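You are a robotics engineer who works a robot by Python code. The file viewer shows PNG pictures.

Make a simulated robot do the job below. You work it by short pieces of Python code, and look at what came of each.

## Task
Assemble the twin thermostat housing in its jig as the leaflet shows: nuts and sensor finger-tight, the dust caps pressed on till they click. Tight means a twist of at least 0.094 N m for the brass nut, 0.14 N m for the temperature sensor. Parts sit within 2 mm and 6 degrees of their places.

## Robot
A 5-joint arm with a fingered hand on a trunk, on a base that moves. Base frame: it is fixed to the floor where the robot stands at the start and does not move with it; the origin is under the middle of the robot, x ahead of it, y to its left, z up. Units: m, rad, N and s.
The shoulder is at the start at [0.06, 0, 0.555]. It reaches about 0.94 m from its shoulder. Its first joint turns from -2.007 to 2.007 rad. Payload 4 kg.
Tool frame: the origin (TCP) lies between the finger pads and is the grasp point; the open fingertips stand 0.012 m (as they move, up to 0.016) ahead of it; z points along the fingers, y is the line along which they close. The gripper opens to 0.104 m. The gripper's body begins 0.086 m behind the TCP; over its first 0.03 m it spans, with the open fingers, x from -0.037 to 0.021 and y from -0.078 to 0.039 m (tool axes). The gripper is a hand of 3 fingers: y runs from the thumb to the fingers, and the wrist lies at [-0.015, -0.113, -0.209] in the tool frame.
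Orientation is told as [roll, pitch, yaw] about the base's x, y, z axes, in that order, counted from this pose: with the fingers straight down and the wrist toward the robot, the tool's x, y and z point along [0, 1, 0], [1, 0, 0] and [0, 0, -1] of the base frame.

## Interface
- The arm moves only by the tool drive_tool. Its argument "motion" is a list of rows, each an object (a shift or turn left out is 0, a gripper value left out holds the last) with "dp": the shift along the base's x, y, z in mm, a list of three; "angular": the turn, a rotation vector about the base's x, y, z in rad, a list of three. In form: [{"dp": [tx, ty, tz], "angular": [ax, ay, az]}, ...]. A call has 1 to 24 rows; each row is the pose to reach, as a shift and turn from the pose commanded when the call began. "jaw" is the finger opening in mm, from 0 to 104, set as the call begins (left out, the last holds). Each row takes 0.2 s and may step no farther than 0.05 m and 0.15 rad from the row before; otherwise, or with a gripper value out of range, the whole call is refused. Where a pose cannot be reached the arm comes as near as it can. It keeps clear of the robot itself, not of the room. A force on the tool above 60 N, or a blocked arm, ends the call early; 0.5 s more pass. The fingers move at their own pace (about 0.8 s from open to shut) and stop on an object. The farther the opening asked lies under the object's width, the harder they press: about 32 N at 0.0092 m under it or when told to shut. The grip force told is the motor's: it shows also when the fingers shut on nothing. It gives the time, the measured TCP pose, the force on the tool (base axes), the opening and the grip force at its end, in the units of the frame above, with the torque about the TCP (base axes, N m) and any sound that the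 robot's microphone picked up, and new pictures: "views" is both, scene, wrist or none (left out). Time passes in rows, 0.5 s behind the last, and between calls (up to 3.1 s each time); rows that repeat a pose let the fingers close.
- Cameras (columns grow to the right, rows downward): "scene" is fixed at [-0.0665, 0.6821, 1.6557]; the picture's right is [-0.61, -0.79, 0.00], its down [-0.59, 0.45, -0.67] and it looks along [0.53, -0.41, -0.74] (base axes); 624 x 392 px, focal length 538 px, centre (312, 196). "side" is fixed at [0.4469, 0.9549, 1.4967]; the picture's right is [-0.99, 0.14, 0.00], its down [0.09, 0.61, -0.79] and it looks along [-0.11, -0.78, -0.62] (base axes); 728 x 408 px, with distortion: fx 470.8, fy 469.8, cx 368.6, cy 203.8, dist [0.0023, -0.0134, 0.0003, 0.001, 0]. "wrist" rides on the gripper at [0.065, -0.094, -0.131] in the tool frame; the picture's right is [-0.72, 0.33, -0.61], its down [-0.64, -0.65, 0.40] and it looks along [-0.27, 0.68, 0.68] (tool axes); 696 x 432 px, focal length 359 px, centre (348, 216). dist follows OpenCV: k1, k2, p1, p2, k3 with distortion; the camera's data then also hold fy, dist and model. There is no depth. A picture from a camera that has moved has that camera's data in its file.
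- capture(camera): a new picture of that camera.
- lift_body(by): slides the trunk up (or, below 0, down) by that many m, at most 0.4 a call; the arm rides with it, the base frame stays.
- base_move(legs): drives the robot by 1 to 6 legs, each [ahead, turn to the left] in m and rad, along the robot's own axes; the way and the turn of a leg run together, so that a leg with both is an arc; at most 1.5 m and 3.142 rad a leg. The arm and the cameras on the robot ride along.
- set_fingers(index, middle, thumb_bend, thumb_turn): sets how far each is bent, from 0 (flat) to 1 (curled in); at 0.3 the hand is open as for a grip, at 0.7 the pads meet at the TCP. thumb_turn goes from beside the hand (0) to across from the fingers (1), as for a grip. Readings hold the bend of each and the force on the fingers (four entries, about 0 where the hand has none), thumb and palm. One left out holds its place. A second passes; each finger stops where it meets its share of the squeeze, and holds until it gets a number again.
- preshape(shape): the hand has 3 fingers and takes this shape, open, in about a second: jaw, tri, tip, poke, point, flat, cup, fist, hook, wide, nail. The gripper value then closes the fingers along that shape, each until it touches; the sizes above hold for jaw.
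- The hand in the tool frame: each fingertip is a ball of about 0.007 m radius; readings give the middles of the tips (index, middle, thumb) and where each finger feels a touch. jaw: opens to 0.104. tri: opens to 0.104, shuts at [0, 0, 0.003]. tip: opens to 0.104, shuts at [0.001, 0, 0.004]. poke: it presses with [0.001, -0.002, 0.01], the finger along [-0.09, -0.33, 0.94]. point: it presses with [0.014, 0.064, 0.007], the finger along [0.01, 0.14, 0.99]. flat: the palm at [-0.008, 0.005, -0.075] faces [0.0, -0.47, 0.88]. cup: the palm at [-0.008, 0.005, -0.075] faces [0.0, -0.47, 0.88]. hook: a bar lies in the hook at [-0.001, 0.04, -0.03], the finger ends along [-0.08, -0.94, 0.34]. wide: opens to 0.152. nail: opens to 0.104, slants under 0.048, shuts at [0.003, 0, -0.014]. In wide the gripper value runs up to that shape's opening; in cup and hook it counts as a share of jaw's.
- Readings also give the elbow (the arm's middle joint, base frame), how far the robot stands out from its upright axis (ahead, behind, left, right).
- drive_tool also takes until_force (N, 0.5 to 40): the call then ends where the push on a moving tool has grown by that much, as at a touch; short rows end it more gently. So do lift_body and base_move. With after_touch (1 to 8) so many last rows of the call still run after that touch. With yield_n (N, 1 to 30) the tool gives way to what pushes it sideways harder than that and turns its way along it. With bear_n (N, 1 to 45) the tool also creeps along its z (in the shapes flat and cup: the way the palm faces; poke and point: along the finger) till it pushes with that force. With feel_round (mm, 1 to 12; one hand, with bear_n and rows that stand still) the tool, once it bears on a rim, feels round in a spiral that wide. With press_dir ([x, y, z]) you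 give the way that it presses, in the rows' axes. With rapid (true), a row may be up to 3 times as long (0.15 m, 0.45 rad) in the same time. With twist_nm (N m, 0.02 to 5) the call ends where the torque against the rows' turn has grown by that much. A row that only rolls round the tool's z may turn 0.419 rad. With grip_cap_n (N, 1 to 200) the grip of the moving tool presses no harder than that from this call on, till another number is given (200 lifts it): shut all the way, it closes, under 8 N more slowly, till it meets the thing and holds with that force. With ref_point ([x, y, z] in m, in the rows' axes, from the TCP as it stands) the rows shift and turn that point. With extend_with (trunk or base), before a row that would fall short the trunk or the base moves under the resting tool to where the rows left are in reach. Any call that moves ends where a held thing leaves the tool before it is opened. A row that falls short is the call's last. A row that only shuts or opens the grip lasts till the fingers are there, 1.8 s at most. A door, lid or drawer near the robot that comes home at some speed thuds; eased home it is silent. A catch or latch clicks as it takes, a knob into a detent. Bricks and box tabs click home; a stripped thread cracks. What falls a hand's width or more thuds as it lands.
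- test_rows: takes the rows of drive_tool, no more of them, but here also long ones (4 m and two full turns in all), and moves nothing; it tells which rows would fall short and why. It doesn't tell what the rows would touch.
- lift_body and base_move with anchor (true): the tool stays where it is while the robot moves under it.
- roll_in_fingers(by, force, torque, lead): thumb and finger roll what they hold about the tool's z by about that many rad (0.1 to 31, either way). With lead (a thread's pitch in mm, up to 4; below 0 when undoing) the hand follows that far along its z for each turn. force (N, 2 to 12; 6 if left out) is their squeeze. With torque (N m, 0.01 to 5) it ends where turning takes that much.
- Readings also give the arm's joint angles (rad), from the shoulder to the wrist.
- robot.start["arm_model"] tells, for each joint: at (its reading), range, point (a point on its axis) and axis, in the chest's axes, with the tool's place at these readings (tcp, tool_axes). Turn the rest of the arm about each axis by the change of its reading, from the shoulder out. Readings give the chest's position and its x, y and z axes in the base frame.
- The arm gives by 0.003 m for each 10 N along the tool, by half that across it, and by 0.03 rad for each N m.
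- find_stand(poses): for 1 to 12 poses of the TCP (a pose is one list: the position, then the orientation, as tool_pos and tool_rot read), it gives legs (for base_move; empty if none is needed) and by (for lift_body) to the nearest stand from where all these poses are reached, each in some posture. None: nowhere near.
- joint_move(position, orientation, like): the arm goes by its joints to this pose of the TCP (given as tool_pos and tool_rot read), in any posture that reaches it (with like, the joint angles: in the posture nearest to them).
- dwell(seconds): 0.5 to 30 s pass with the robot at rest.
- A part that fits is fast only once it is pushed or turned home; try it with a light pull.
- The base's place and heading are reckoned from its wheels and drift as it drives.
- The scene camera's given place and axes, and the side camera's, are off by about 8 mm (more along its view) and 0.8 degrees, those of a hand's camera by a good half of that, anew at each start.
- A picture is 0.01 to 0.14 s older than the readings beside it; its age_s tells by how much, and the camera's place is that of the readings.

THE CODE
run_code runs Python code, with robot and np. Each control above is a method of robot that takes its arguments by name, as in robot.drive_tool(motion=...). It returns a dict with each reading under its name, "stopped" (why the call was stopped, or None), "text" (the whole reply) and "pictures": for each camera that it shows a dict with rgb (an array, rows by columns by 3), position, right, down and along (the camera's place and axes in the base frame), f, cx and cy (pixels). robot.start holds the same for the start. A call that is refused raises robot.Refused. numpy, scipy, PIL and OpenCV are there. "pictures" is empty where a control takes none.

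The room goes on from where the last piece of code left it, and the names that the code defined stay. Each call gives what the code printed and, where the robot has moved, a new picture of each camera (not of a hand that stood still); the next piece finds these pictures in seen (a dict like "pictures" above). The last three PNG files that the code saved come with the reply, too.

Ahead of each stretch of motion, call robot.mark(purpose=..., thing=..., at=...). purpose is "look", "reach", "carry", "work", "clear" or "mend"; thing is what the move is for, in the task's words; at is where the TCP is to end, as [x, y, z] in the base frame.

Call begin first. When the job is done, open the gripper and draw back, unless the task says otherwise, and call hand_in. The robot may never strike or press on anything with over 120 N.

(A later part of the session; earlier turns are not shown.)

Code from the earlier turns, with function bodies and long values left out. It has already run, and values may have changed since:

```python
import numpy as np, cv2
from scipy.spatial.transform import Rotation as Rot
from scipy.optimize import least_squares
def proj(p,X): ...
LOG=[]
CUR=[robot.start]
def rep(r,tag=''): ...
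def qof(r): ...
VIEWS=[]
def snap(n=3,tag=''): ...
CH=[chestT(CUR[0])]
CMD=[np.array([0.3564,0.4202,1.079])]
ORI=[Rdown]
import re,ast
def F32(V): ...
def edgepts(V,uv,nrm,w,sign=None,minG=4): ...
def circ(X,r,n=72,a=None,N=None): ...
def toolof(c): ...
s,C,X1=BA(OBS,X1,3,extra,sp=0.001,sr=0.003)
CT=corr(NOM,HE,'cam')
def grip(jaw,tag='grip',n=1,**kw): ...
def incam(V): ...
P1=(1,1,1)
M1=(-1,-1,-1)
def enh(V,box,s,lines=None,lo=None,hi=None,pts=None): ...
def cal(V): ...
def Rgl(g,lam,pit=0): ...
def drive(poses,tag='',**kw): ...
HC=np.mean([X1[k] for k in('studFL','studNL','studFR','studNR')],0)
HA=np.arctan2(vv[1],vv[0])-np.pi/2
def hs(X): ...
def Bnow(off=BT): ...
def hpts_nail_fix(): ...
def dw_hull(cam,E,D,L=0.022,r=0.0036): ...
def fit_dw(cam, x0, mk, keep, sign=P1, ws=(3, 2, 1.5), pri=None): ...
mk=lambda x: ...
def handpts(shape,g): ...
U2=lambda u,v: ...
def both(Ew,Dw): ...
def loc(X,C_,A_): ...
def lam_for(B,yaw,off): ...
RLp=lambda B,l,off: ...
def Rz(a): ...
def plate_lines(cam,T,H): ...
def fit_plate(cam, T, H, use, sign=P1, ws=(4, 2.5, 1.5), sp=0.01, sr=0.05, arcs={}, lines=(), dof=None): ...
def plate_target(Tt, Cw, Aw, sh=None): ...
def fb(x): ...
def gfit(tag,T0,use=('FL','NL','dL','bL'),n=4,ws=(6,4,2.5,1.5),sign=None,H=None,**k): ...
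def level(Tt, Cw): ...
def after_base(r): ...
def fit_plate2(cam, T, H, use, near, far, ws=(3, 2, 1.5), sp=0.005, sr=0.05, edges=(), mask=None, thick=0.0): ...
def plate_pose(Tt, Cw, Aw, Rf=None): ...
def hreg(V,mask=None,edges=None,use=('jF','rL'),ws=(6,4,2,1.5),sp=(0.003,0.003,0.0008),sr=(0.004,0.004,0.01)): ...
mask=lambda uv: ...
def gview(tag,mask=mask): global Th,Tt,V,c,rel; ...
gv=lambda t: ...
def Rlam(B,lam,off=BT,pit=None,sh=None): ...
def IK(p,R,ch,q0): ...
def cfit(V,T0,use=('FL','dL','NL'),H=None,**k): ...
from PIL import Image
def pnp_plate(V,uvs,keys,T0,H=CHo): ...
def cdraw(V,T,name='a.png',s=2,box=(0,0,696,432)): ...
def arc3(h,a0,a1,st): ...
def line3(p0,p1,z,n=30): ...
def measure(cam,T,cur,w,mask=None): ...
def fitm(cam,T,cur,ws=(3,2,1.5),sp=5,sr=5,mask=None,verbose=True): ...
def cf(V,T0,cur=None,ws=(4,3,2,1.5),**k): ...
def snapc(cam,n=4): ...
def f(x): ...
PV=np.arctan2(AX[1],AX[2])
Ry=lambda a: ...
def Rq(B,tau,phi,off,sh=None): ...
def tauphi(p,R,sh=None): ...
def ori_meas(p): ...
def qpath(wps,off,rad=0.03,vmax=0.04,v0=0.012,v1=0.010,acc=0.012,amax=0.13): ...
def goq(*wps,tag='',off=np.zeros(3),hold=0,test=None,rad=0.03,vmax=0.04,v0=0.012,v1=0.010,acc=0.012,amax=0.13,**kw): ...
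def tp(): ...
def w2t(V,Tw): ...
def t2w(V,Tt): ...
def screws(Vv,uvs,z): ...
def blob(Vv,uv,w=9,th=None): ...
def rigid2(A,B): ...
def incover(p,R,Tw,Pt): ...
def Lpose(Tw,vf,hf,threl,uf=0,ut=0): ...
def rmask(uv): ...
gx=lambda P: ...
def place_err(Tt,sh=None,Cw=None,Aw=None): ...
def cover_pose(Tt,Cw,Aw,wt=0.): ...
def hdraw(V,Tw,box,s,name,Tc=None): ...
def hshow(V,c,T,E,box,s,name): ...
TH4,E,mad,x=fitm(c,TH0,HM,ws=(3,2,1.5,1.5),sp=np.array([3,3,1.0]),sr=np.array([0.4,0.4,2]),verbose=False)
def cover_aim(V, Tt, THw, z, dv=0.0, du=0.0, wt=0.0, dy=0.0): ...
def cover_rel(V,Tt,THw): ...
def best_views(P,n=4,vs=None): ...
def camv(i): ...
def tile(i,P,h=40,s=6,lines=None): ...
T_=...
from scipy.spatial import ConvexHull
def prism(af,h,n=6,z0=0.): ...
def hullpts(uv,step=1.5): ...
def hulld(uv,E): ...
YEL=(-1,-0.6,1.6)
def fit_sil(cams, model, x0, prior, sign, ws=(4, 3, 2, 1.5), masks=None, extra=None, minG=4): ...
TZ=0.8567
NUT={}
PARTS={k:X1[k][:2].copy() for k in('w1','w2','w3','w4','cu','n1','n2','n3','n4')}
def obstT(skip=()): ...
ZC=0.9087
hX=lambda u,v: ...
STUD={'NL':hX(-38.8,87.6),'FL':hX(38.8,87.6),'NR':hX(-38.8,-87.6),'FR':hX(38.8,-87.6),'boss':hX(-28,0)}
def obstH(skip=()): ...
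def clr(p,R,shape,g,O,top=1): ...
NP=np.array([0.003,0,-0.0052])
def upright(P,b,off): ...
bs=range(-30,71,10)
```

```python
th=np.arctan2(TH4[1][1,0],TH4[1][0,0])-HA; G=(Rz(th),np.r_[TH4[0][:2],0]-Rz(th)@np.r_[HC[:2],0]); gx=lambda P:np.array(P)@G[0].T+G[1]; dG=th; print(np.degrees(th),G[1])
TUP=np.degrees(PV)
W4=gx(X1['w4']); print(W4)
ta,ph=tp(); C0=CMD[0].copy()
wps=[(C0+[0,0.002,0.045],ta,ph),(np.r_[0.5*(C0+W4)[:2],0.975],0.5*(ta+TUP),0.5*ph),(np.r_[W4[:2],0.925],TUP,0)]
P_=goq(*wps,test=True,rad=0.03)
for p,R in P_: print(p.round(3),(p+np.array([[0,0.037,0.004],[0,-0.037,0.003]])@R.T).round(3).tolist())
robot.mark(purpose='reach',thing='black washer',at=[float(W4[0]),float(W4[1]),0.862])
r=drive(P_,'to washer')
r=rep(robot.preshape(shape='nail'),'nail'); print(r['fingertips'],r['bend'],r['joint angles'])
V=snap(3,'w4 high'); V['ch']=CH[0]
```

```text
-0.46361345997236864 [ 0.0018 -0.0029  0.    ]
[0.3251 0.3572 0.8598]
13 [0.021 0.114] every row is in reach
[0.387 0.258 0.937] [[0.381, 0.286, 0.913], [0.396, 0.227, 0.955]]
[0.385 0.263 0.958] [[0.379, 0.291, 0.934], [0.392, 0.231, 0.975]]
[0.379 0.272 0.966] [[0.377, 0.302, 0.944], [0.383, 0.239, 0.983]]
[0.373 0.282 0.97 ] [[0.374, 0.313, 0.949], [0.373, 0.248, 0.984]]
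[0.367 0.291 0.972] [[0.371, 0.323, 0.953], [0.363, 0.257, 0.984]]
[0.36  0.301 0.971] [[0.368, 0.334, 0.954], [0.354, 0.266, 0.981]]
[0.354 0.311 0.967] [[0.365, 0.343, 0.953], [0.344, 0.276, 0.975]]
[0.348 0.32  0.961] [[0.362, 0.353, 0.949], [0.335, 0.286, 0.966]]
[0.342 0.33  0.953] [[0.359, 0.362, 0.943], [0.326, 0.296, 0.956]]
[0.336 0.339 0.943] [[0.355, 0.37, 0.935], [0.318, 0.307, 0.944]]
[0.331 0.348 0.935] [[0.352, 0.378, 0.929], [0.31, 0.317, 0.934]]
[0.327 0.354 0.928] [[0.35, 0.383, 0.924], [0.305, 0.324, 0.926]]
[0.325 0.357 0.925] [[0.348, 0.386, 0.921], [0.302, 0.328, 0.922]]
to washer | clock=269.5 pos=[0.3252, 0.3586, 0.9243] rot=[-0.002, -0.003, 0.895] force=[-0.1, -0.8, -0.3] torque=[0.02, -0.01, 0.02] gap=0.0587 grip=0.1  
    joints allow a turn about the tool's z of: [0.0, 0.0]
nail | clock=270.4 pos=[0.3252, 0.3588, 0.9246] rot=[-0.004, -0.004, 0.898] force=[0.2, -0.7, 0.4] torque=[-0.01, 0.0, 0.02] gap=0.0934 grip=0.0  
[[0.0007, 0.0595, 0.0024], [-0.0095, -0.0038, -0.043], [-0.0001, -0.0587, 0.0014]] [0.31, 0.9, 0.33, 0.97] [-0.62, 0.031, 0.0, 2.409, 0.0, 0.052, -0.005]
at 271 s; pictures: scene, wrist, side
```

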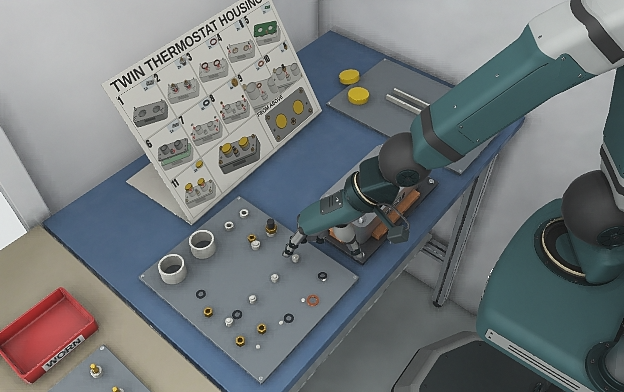

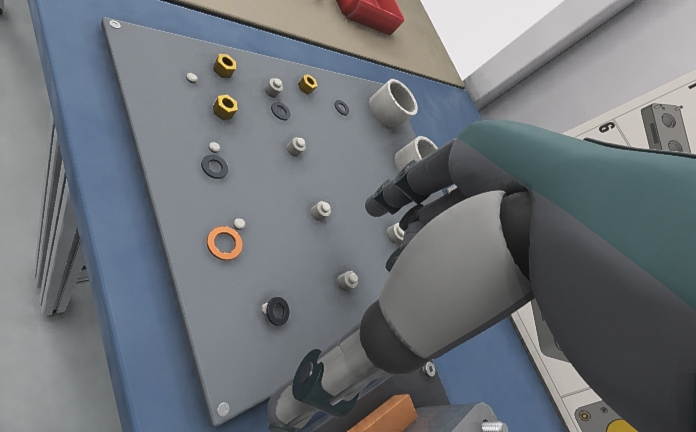

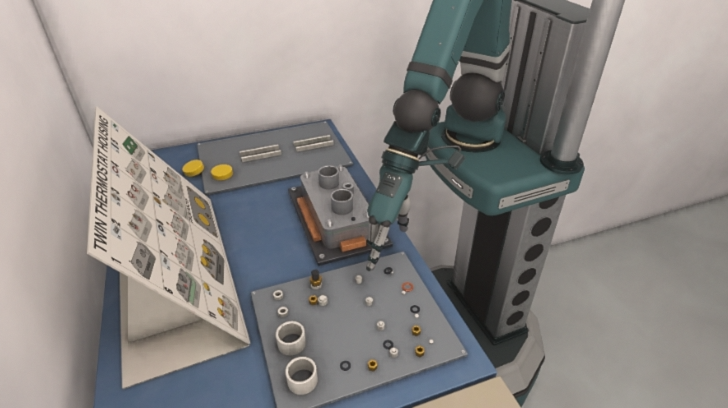

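```python
c=cal(V)
def ringT(x): return x[:3],Rot.from_rotvec([x[3],x[4],0]).as_matrix()
def fit_washer(cams,X0,rv0=(0,0),od=0.0168,idd=0.0085,th=0.0016,sign=P1,sz=0.0003,sr=0.01,sxy=0.003,ws=(5,3,2,1.5),masks=None):
    Pm=prism(od,th,48,-th/2)
    def mod(x): t,R=ringT(x); return t+Pm@R.T
    isg=tuple(-np.array(sign))
    x,mad,E=fit_sil(cams,mod,[*X0,*rv0],[sxy,sxy,sz,sr,sr],sign,ws=ws,masks=masks,extra=lambda x:[(x[:3],ringT(x)[1],idd/2-0.0003,isg)]); return x,mad
def wlines(c,x,od=0.0168,idd=0.0085,th=0.0016):
    t,R=ringT(x); a=np.linspace(0,2*np.pi,50); return [proj(c,t+np.c_[r*np.cos(a),r*np.sin(a),0*a+z]@R.T) for r,z in((od/2,th/2),(idd/2,th/2))]
WS={}; L=[]
for k in('w1','w2','w3'):
    x,mad=fit_washer([c],np.r_[gx(X1[k])[:2],TZ+0.0008]); WS[k]=x; print(k,x[:3].round(4),((x[:3]-gx(X1[k]))*1e3).round(1),round(mad,2)); L+=wlines(c,x)
x,mad=fit_washer([c],np.r_[gx(X1['w4'])[:2],TZ+0.0025],rv0=(0.085,0.19),sr=0.1,sz=0.0004); WS['w4']=x; print('w4',x.round(4),((x[:3]-gx(X1['w4']))*1e3).round(1),round(mad,2)); L+=wlines(c,x)
Image.fromarray(enh(V,(180,40,420,340),3.4,lines=L,lo=10,hi=200)).save('a.png')
def reach(P,b=None):
    p,R=Rq(P,PV,0,NP); q,e=IK(p,R,CH[0],qof(CUR[0])); return q.round(2)
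for k,P in (('w4',[*WS['w4'][:2],TZ]),('w1',[*WS['w1'][:2],TZ]),*[(k,[*gx([*STUD[k],0])[:2],ZC]) for k in STUD]): print(k,reach(P))
```

```text
w1 [0.4221 0.5473 0.8575] [ 1.   1.5 -0.6] 0.19
w2 [0.3507 0.5177 0.8575] [ 0.9  1.2 -0.6] 0.18
w3 [0.2935 0.4524 0.8577] [ 0.6  0.7 -0.5] 0.16
w4 [0.3254 0.358  0.8593 0.0791 0.2268] [ 0.2  0.8 -0.5] 0.12
w4 [-0.62  0.24  2.45 -0.19 -0.  ]
w1 [-0.69  0.67  1.69  0.14 -0.  ]
NL [-0.37 -0.07  2.61 -0.04  0.  ]
FL [-0.3   0.11  2.39 -0.01  0.  ]
NR [ 0.14 -0.19  2.72 -0.04  0.  ]
FR [ 0.12  0.03  2.49 -0.03  0.  ]
boss [-0.12 -0.13  2.67 -0.04  0.  ]
at 271 s; pictures: a.png
```

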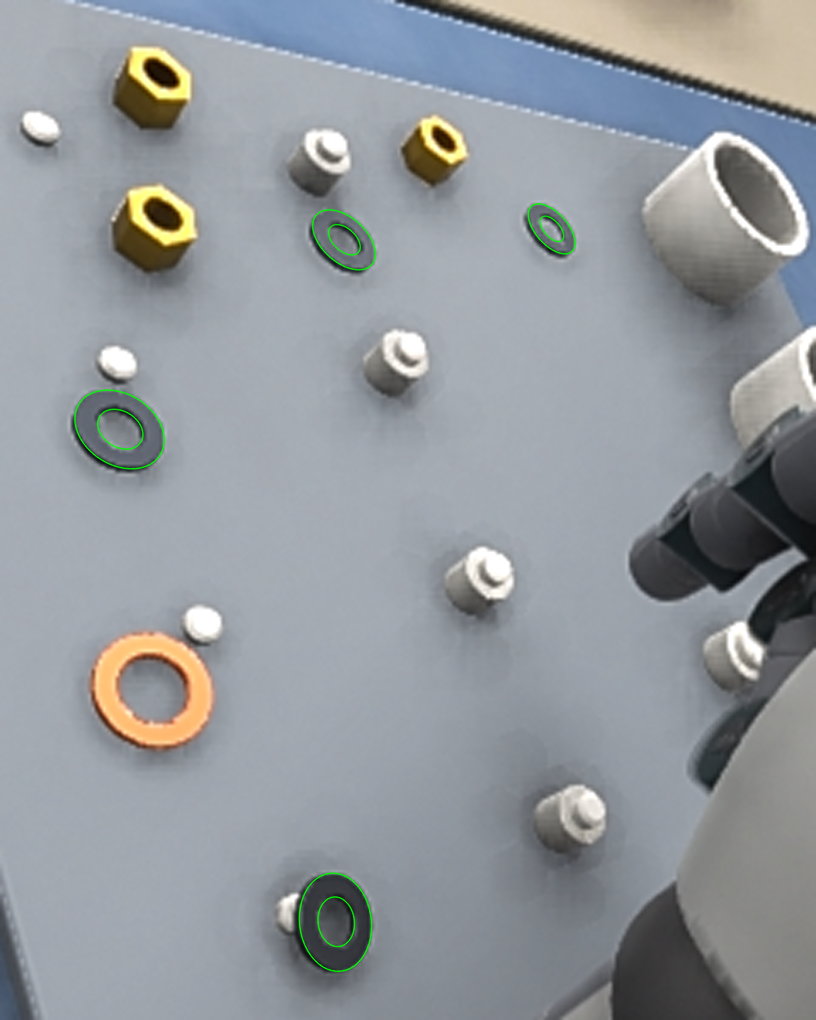

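```python
def aimd(V,P,off):
    pa,Ra=toolof(cal(V)); return Bnow(off)+np.array(P)-(pa+Ra@off)
B=aimd(V,[*WS['w4'][:2],TZ+0.007],NP)
r=goq((B,TUP,0),off=NP,tag='hover w4',jaw=19,grip_cap_n=20,vmax=0.018,v0=0.008,v1=0.005,acc=0.006); print(r['fingertips'],r['bend'])
V=snap(3,'w4 hover'); V['ch']=CH[0]; c=cal(V)
def intool(V,P): pa,Ra=toolof(cal(V)); return ((np.array(P)-pa)@Ra*1e3).round(2)
print(intool(V,WS['w4'][:3]))
Image.fromarray(enh(V,(260,200,440,380),5,lines=wlines(c,WS['w4']),lo=10,hi=170)).save('a.png')
```

```text
hover w4 | clock=274.2 pos=[0.3281, 0.355, 0.8574] rot=[-0.003, -0.002, 0.887] force=[-0.6, -0.5, 0.2] torque=[0.01, 0.01, -0.01] gap=0.0283 grip=0.1  
    joints allow a turn about the tool's z of: [0.0, 0.0]
[[0.0035, 0.0172, -0.0134], [-0.0093, -0.0044, -0.0471], [0.0027, -0.0219, -0.0154]] [0.72, 0.93, 0.47, 1.0]
[ 4.46  0.48 -1.31]
at 274 s; pictures: scene, wrist, side, a.png
```

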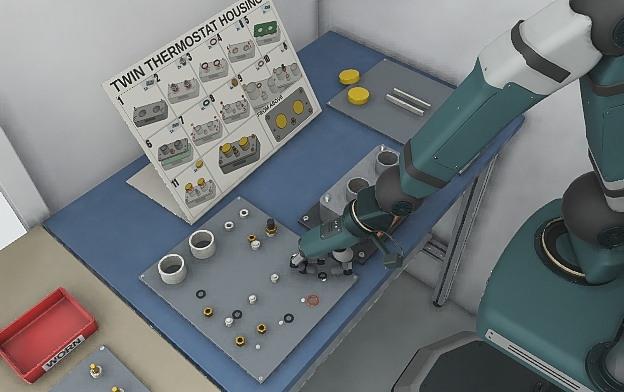

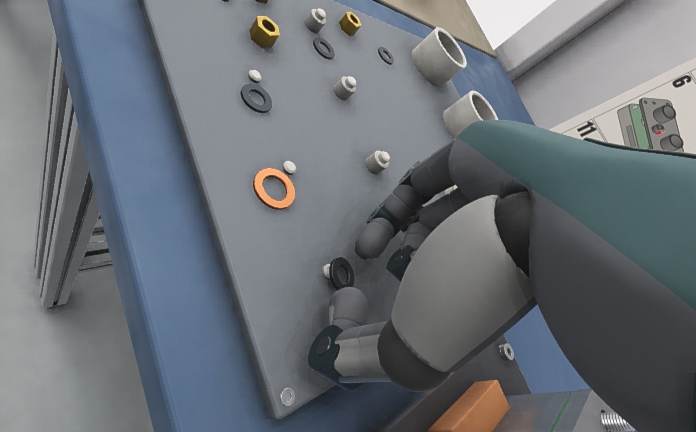

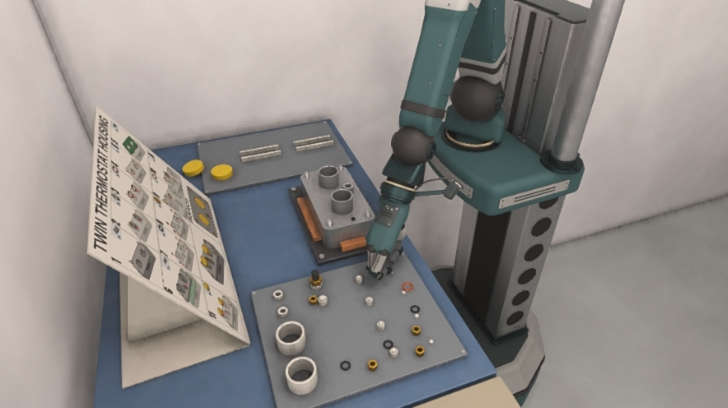

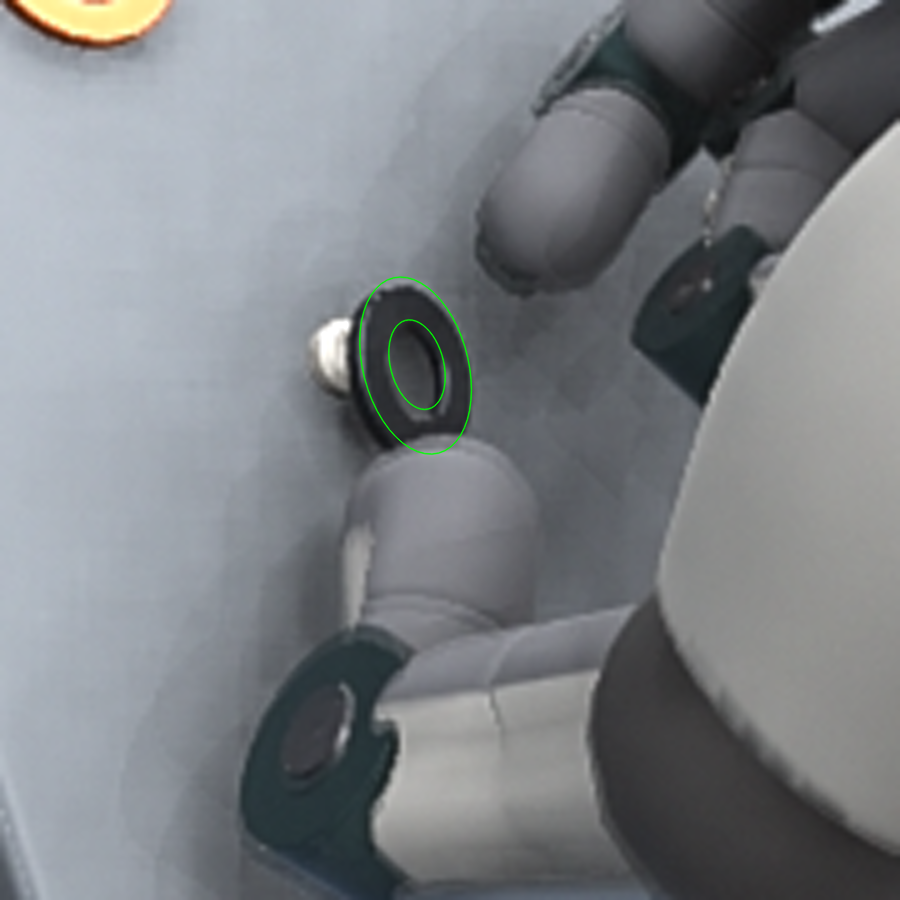

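```python
x,mad=fit_washer([c],WS['w4'][:3],rv0=WS['w4'][3:],sr=0.02,sz=0.0003,ws=(3,2,1.5),masks=[lambda uv:uv[:,1]<284]); print(x.round(4),mad,intool(V,x[:3])); X4=x
for t,r_ in LOG:
    if r_.get('shape')=='nail' and r_['clock']<180 and any(s in t for s in('press','shut','grip','lift','nails','touch','close','release','open')): print(t,r_['clock'],r_['tool_pos'],r_['finger_gap'],r_['grasp_force'],r_['fingertips'][0],r_['fingertips'][2],r_['finger forces'][0],r_['finger forces'][4],r_['contact_force'])
```

```text
[0.3251 0.3571 0.8594 0.0802 0.2358] 0.20707294464841652 [ 4.12 -0.41 -1.4 ]
press 65.1 [0.3722, 0.4273, 0.8525] 0.0489 0.0 [0.0009, 0.0322, -0.0133] [-0.0002, -0.0319, -0.0135] 0.4 3.0 [-0.6, -0.6, 4.4]
grip 66.0 [0.3709, 0.4302, 0.852] 0.0425 5.3 [0.0012, 0.0281, -0.0139] [0.0016, -0.0297, -0.0149] 4.2 5.1 [-0.1, -0.1, 1.6]
lift 67.2 [0.3722, 0.4286, 0.8684] 0.0424 4.5 [0.0012, 0.0281, -0.0139] [0.0016, -0.0297, -0.0149] 3.7 3.7 [0.5, -0.9, -0.7]
release 73.9 [0.4143, 0.1357, 0.8948] 0.0486 0.0 [0.0012, 0.0313, -0.0147] [0.0011, -0.031, -0.0145] 1.9 0.4 [-0.1, 0.4, 2.6]
press 82.2 [0.4099, 0.4759, 0.8521] 0.049 0.1 [0.0008, 0.0303, -0.0132] [0.0011, -0.0318, -0.0142] 1.6 1.1 [-0.1, 0.1, 2.4]
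grip 83.1 [0.4096, 0.4768, 0.8519] 0.0423 5.0 [0.0006, 0.0285, -0.0138] [0.0005, -0.0286, -0.0148] 4.6 4.6 [-0.4, 0.4, 1.6]
lift 84.4 [0.4092, 0.4767, 0.8672] 0.0421 4.9 [0.0006, 0.0285, -0.0138] [0.0005, -0.0286, -0.0148] 3.2 3.7 [0.5, 1.1, -0.6]
release 90.6 [0.3931, 0.2236, 0.8952] 0.0491 0.0 [0.0013, 0.0306, -0.0128] [0.001, -0.032, -0.0142] 0.0 0.0 [0.4, 0.1, 0.1]
touch 155.9 [0.402, 0.2666, 0.8982] 0.0146 0.1 [0.0027, 0.0153, -0.0142] [0.0018, -0.0152, -0.015] 0.4 0.5 [0.3, -0.3, 0.8]
grip 157.6 [0.4022, 0.2665, 0.8984] 0.002 3.4 [0.0039, 0.0058, -0.0139] [0.0023, -0.0129, -0.0145] 4.0 2.5 [1.5, 0.2, 2.4]
open over 159.8 [0.4062, 0.2643, 0.9128] 0.0135 0.0 [0.0027, 0.014, -0.0127] [0.0025, -0.0146, -0.015] 0.0 0.1 [-0.5, 0.0, 0.2]
touch 161.8 [0.4062, 0.2652, 0.8973] 0.0141 0.0 [0.0027, 0.014, -0.0136] [0.0025, -0.0146, -0.015] 0.5 0.0 [0.5, 0.3, 0.1]
grip 163.3 [0.406, 0.2655, 0.8975] 0.0039 3.6 [0.0033, 0.0071, -0.0139] [0.0035, -0.012, -0.0151] 4.2 2.9 [-0.3, 0.8, 3.6]
grip 167.3 [0.3764, 0.2524, 0.8925] 0.0033 5.6 [0.0033, 0.0071, -0.0139] [0.0031, -0.0112, -0.0162] 5.5 4.7 [0.2, 0.0, 2.3]
test lift 168.2 [0.3759, 0.2526, 0.899] 0.003 2.9 [0.0033, 0.0071, -0.0139] [0.0026, -0.0117, -0.0145] 2.8 2.7 [0.4, 0.6, -0.3]
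at 274 s; pictures: none, as the robot has not moved
```

```python
def upmove(d,off=NP): return Rq(Bnow(off)+np.array(d),PV,0,off)
def ori_up(p): return Rq(p,PV,0,np.zeros(3))[1]
ORI[0]=ori_up
d=CMD[1]@np.array([0.0008,-0.0002,0]); 
r=drive([upmove(d+[0,0,-0.002])]*3,'press',bear_n=3); print(r['fingertips'],r['finger forces'])
V=snap(2,'w4 down'); V['ch']=CH[0]; print(intool(V,X4[:3]))
Image.fromarray(enh(V,(260,200,440,380),5,lines=wlines(cal(V),X4),lo=10,hi=170)).save('a.png')
```

```text
press | clock=275.2 pos=[0.3274, 0.3559, 0.8536] rot=[-0.003, -0.002, 0.887] force=[0.9, -0.1, 0.3] torque=[0.01, 0.01, 0.0] gap=0.0194 grip=0.1  
    mean force: [-0.03, 0.17, 0.08]
    joints allow a turn about the tool's z of: [0.0, 0.0]
[[0.002, 0.0164, -0.0146], [-0.0093, -0.0044, -0.0471], [0.0022, -0.0165, -0.0157]] [0.0, 0.0, 0.0, 0.0, 0.0, 0.0]
[ 3.06 -0.97 -6.07]
at 275 s; pictures: scene, wrist, side, a.png
```

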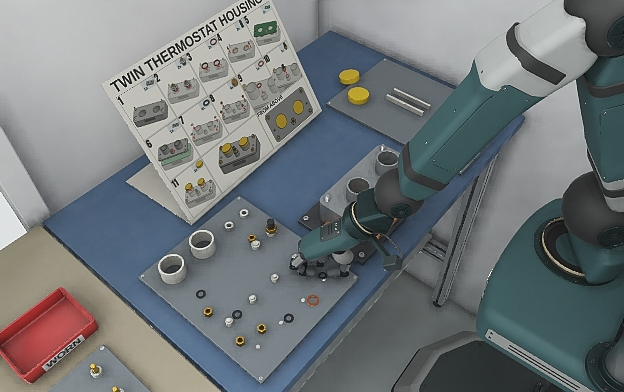

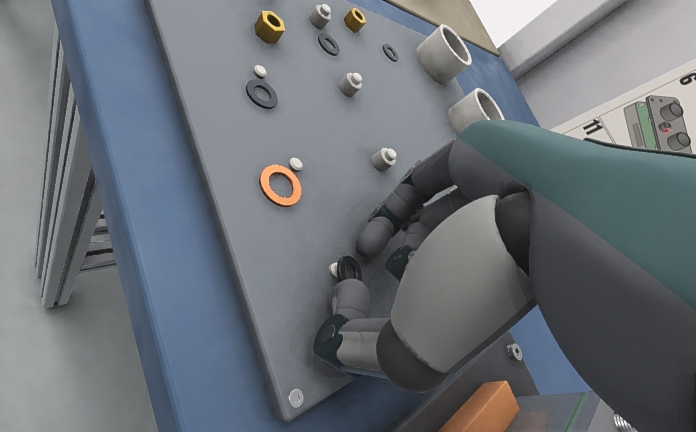

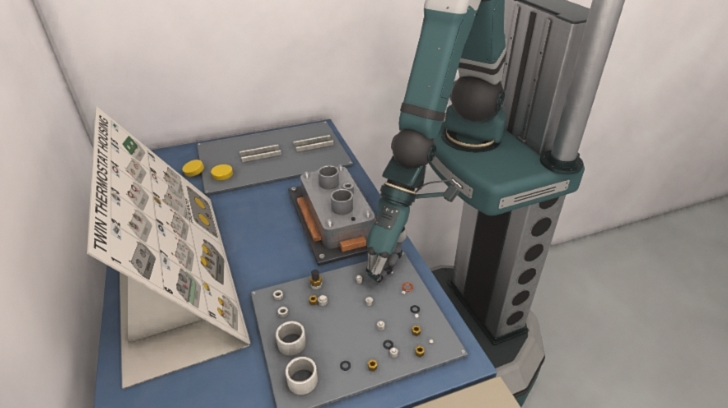

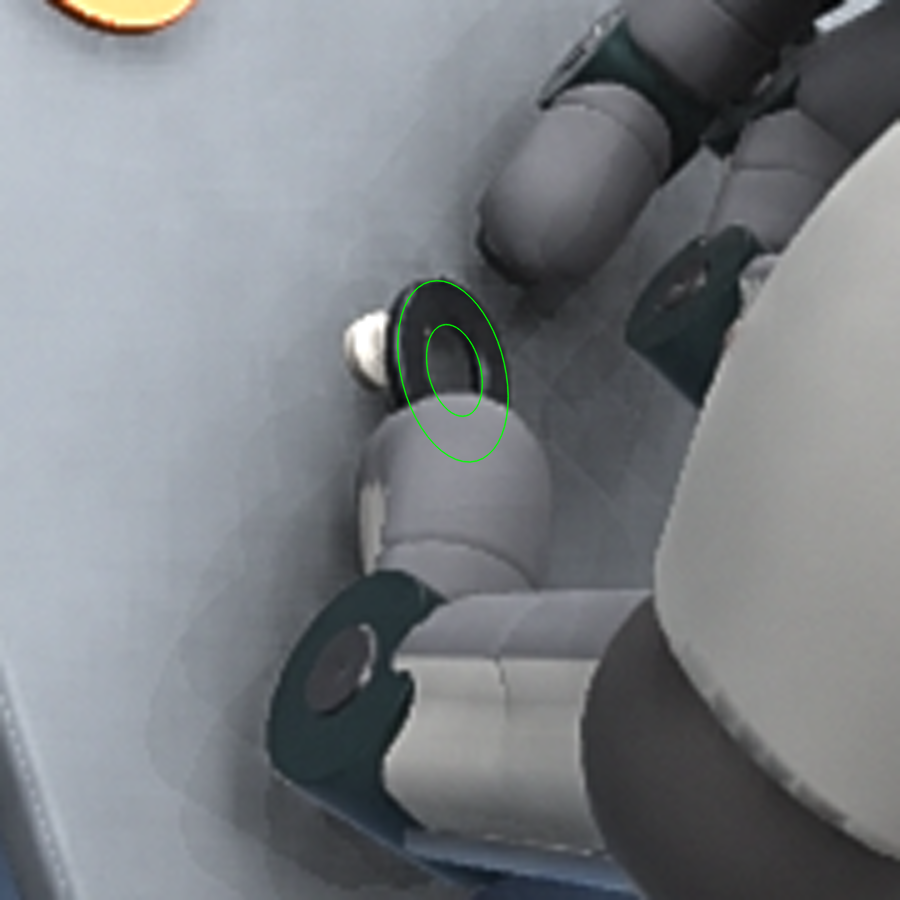

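```python
r=drive([upmove([0,0,-0.002])]*4,'press',bear_n=3); print(r['fingertips'],r['finger forces'])
if r['contact_force'][2]>1.2 or 'touch' in r['text']:
    r=grip(0,'pinch',n=2,grip_cap_n=5,bear_n=3)
    V=snap(2,'w4 held'); V['ch']=CH[0]
    Image.fromarray(enh(V,(280,200,440,340),6,lo=10,hi=170)).save('a.png')
```

```text
press | clock=276.4 pos=[0.3255, 0.3567, 0.8501] rot=[-0.002, -0.003, 0.887] force=[-0.4, 0.1, 4.9] torque=[0.03, 0.01, 0.01] gap=0.0191 grip=0.1  
    mean force: [0.79, -0.41, 3.72]
    touch: [[0.0059, 0.0153, -0.0067], -, [0.0023, -0.0165, -0.0059]]
    joints allow a turn about the tool's z of: [0.0, 0.0]
[[0.002, 0.0164, -0.0146], [-0.0093, -0.0044, -0.0471], [0.0022, -0.0165, -0.0157]] [3.8, 0.1, 0.1, 0.1, 1.1, 0.1]
pinch | clock=277.3 pos=[0.3269, 0.3564, 0.8513] rot=[-0.002, -0.002, 0.887] force=[1.2, 0.4, 2.0] torque=[0.0, -0.03, 0.0] gap=0.0128 grip=4.2  
    mean force: [0.97, 0.57, 3.37]
    touch: [[0.004, 0.0104, -0.0081], -, [0.0034, -0.0088, -0.0128]]
    joints allow a turn about the tool's z of: [0.0, 0.0]
   tips [[0.0034, 0.0135, -0.0135], [-0.0087, -0.0041, -0.049], [0.0027, -0.0145, -0.0157]] ff [4.6, 0.0, 0.1, 0.0, 2.7, 0.0]
at 277 s; pictures: scene, wrist, side, a.png
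```

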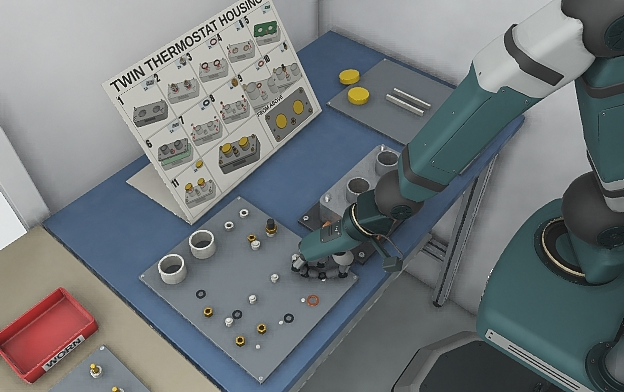

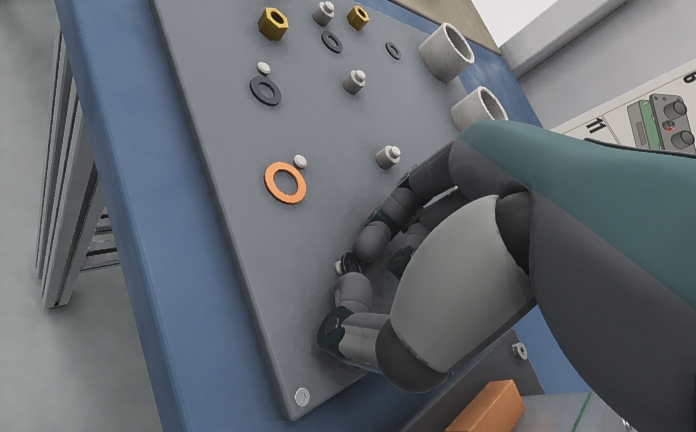

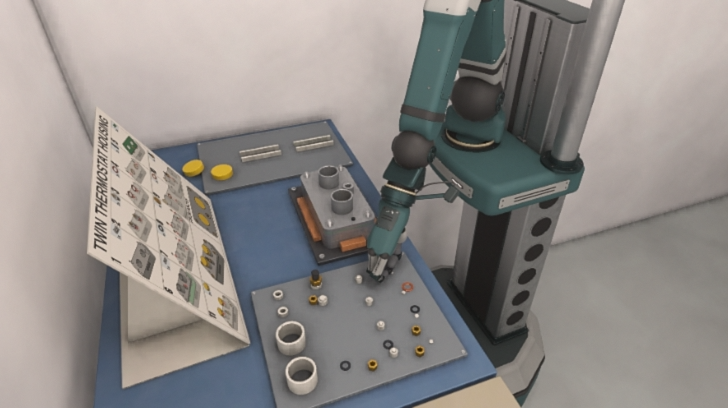

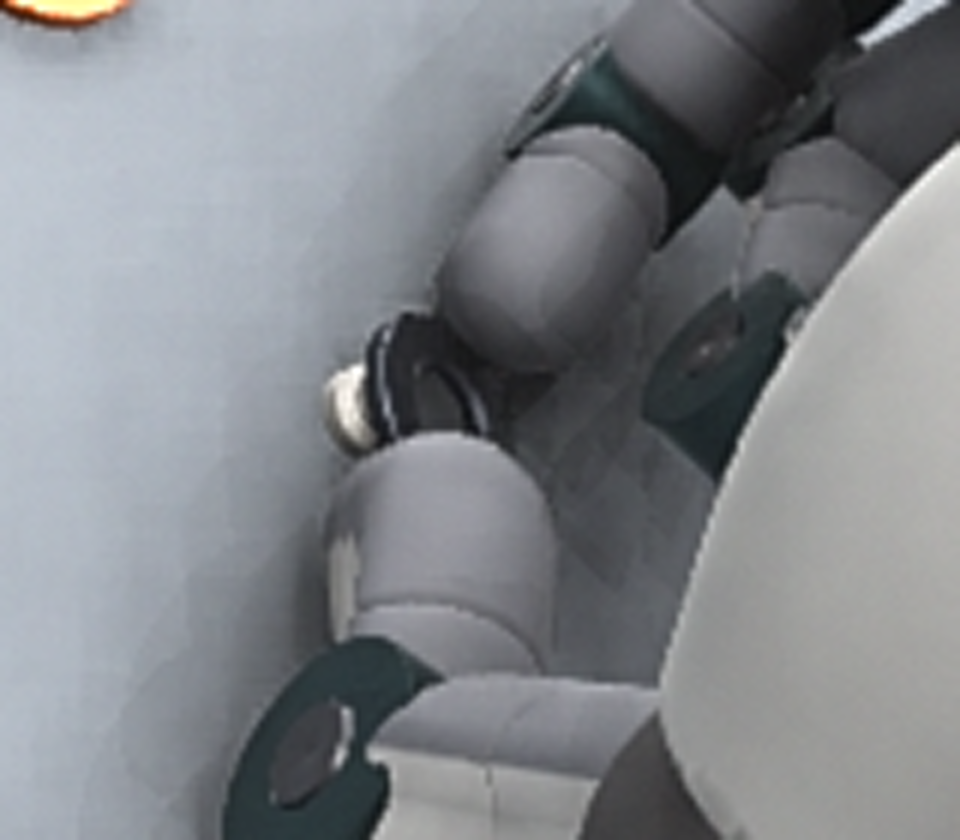

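```python
robot.mark(purpose='carry',thing='black washer',at=[float(x) for x in CMD[0]+[0,0,0.02]])
r=drive([upmove([0,0,z]) for z in (0.004,0.011,0.019)],'lift w4'); print(r['fingertips'],r['finger forces'])
V=snap(4,'w4 up'); V['ch']=CH[0]
Image.fromarray(enh(V,(300,220,410,320),9,lo=10,hi=140)).save('a.png')
```

```text
lift w4 | clock=278.3 pos=[0.3262, 0.3556, 0.8682] rot=[-0.003, -0.002, 0.887] force=[1.0, 0.1, 0.4] torque=[0.02, -0.02, 0.0] gap=0.0101 grip=3.1  
    touch: [[0.0016, 0.0067, -0.0074], -, [0.0039, -0.0093, -0.0084]]
    joints allow a turn about the tool's z of: [0.0, 0.0]
[[0.0036, 0.0111, -0.0138], [-0.0093, -0.0042, -0.0547], [0.003, -0.0139, -0.0147]] [2.5, 0.1, 0.0, 0.0, 3.8, 0.0]
at 278 s; pictures: scene, wrist, side, a.png
```

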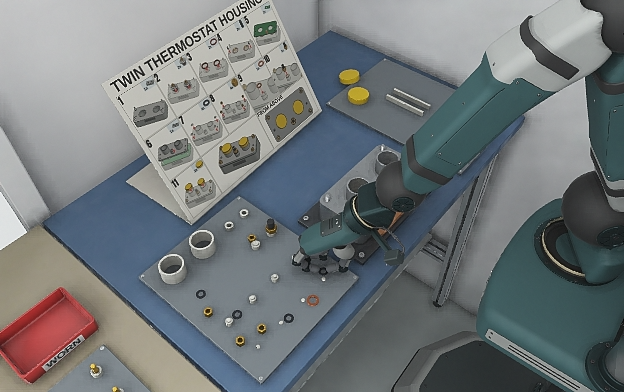

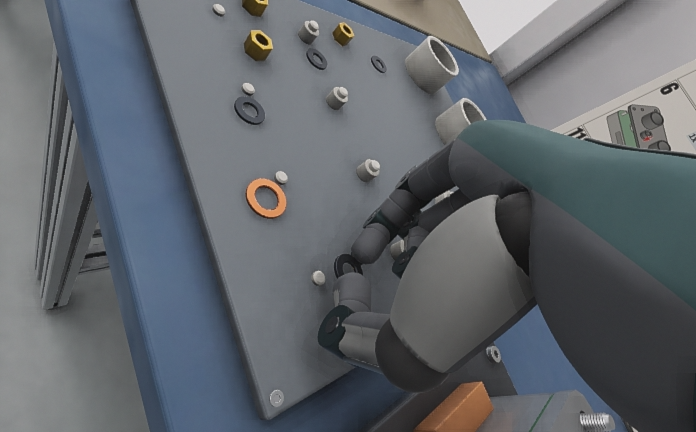

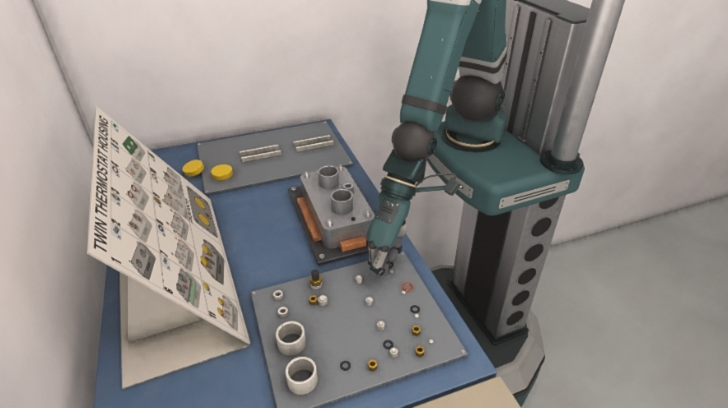

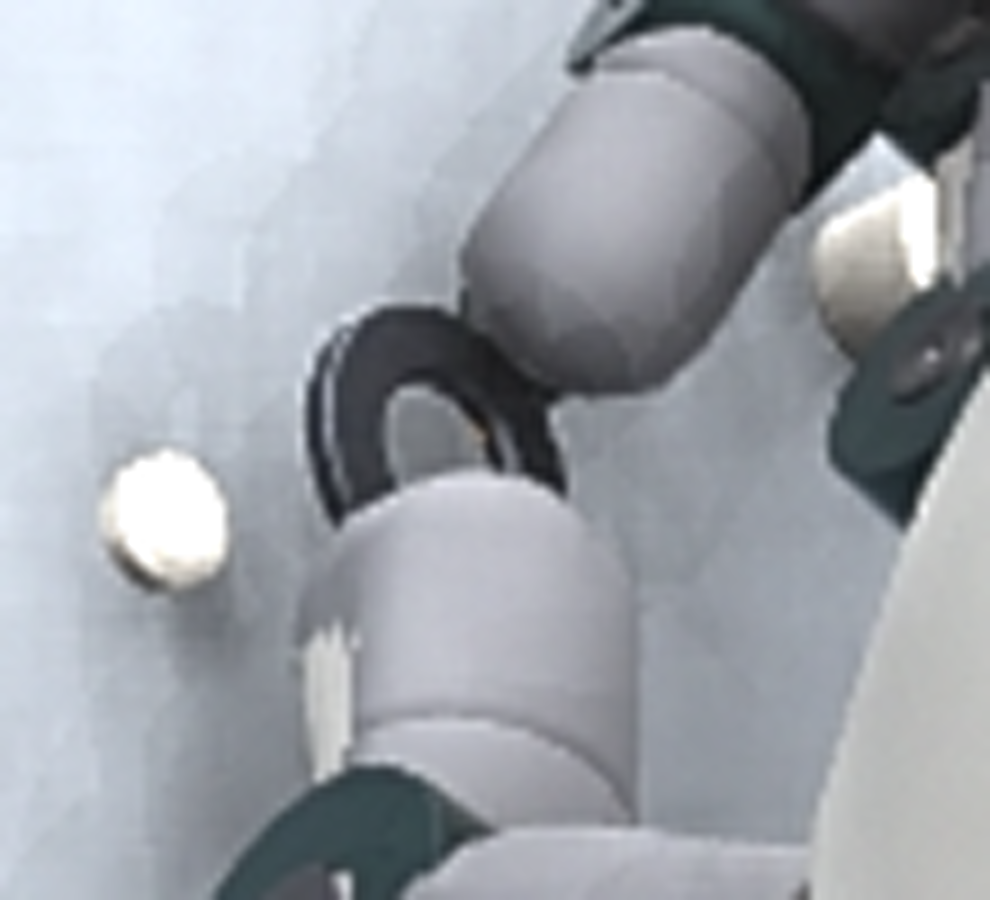

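```python
def touches(r):
    m=re.search(r'touch: (.*)',r['text']); return eval(m.group(1).replace(' -,',' None,').replace('[-,','[None,').replace(' -]',' None]')) if m else None
def ballmask(V,pad=2.0):
    c=incam(V); tips=np.array(V['r']['fingertips']); i_=proj(c,tips[0]).ravel(); t_=proj(c,tips[2]).ravel()
    ri=0.0072*359/((tips[0]-c['position'])@c['along'])+pad; rt=0.0080*359/((tips[2]-c['position'])@c['along'])+pad
    return lambda uv:(np.linalg.norm(uv-i_,axis=1)>ri)&(np.linalg.norm(uv-t_,axis=1)>rt)&(uv[:,1]<t_[1]-4)
def held_washer(V,od=0.0168,idd=0.0085,th=0.0016,sign=P1,name='a.png',use_touch=True,tilts=(-0.4,-0.2,0,0.2),X0=None):
    c=incam(V); tc=touches(V['r']); X0=(0.5*(np.array(tc[0])+np.array(tc[2]))) if X0 is None else X0; out=[]
    for t0 in tilts:
        x,mad=fit_washer([c],X0,rv0=(0,t0),od=od,idd=idd,th=th,sign=sign,sz=0.0006,sr=0.25,sxy=0.001,ws=(3,2,1.5,1.5),masks=[ballmask(V)]); out.append((mad,x)); print('  ',(x[:3]*1e3).round(2),np.degrees(x[3:]).round(1),round(mad,3))
    x=min(out,key=lambda a:a[0])[1]; L=wlines(c,x,od,idd,th)+wlines(c,x,od,idd,-th)
    Image.fromarray(enh(V,(310,225,400,305),11,lo=10,hi=140,lines=L)).save(name); return x
XH=held_washer(V)
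```

```text
[ 4.35 -0.39 -7.81] [  6.6 -10.6] 0.424
   [ 4.72 -0.96 -7.48] [6.6 2.4] 0.163
   [ 4.63 -0.91 -7.77] [ 7.2 -2.4] 0.212
   [ 4.2  -0.79 -7.99] [12.7  7.3] 0.309
at 278 s; pictures: a.png
```

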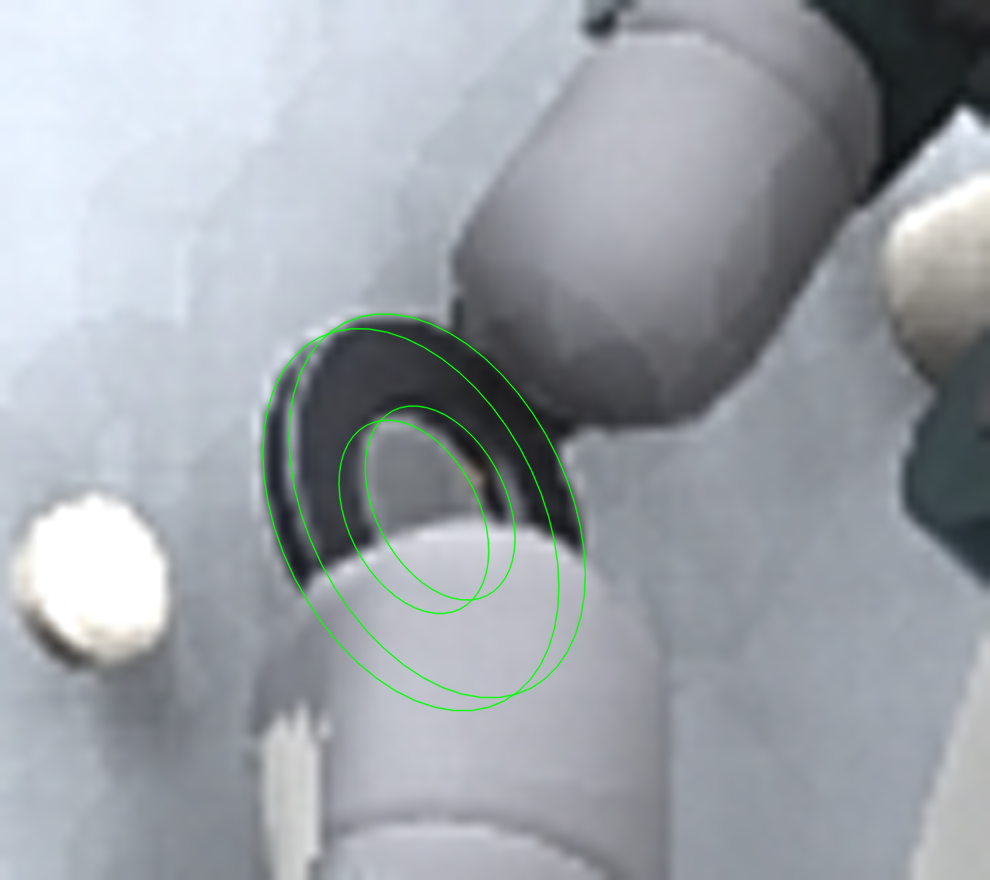

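```python
ST={k:TH4[0]+TH4[1]@np.array([u,v,22.5])*1e-3 for k,(u,v) in dict(NL=(-38.8,87.6),FL=(38.8,87.6),NR=(-38.8,-87.6),FR=(38.8,-87.6)).items()}
for k in ST: ST[k][2]=0.9214
off=XH[:3].copy(); B0=Bnow(off); S_=ST['FR']; Bt=S_+[0,0,0.020]
p,R=Rq(Bt,PV,0,off); print(proj(CT,R.T@(S_-p)))
wps=[(B0+[0.012,-0.004,0.075],TUP,0),(np.array([0.425,0.245,0.975]),TUP,0),(Bt+[0,0.012,0.022],TUP,0),(Bt,TUP,0)]
P_=goq(*wps,off=off,test=True,rad=0.03,vmax=0.04,v0=0.012,v1=0.007)
def Ocur(skip=()): return [(n,gx([*xy,0])[:2],r_,z) for n,xy,r_,z in obstH(skip)+obstT(skip)]
print([clr(p,R,'nail',10,Ocur(('w4',)))[0] for p,R in P_])
```

```text
[[323.8079 283.4566]]
14 [0.033 0.074] every row is in reach
[(33.4, 'ttip', 'q4'), (60.2, 'ttip', 'q4'), (64.9, 'tIP', 'NL'), (54.5, 'tIP', 'NL'), (49.2, 'tIP', 'neckL'), (35.5, 'ttip', 'neckL'), (30.5, 'ttip', 'neckL'), (30.6, 'ttip', 'neckL'), (34.9, 'ttip', 'neckL'), (30.1, 'ttip', 'neckR'), (24.7, 'ttip', 'neckR'), (24.3, 'ttip', 'neckR'), (18.4, 'tIP', 'neckR'), (13.8, 'tIP', 'neckR')]
at 278 s; pictures: scene, wrist, side
```

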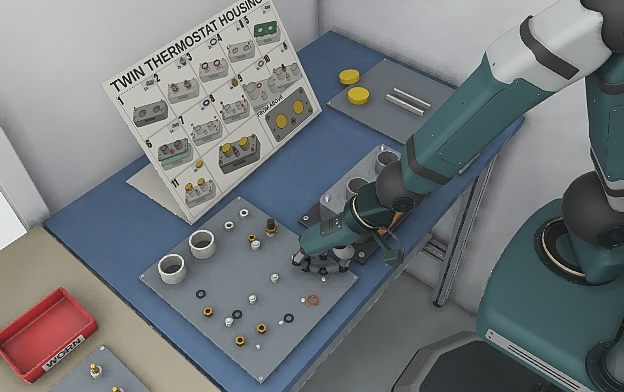

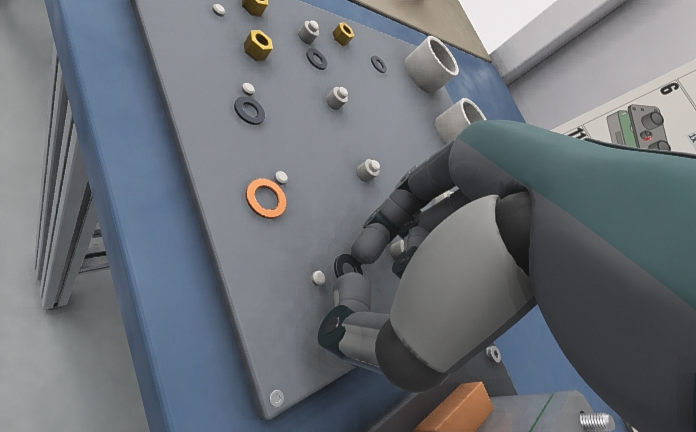

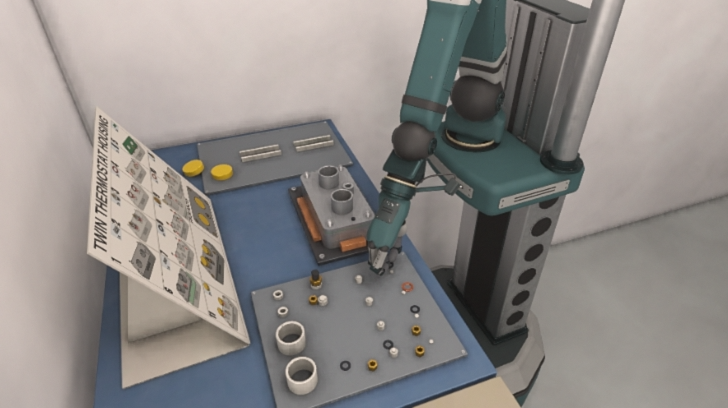

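```python
wps=[(B0+[0.012,-0.004,0.07],TUP,0),(np.array([0.425,0.245,0.965]),TUP,0),(Bt+[0,0.012,0.018],TUP,0),(Bt,TUP,0)]
robot.mark(purpose='carry',thing='black washer',at=[float(S_[0]),float(S_[1]),0.905])
r=goq(*wps,off=off,tag='w4 over FR',rad=0.03,vmax=0.04,v0=0.012,v1=0.006); print(r['fingertips'],r['finger forces'])
V=snap(4,'w4 over'); V['ch']=CH[0]; c=cal(V)
def studlines(c,S_): return [proj(c,circ(S_,0.00295)),proj(c,circ(S_-[0,0,0.001],0.0039)),proj(c,circ(np.r_[S_[:2],ZC],0.0039))]
Image.fromarray(enh(V,(280,220,400,330),8,lo=10,hi=200,lines=studlines(c,S_)+wlines(incam(V),XH))).save('a.png')
```

```text
w4 over FR | clock=281.4 pos=[0.467, 0.0965, 0.9342] rot=[0.002, 0.002, 0.145] force=[0.3, 0.3, 0.8] torque=[0.0, 0.02, 0.0] gap=0.0088 grip=5.3  
    touch: [[0.003, 0.0074, -0.0067], -, [0.0039, -0.0086, -0.0089]]
    joints allow a turn about the tool's z of: [0.0, 0.0]
[[0.0028, 0.0107, -0.0127], [-0.0088, -0.003, -0.0563], [0.0029, -0.0124, -0.0154]] [4.2, 0.0, 0.0, 0.1, 6.9, 0.0]
at 281 s; pictures: scene, wrist, side, a.png
```

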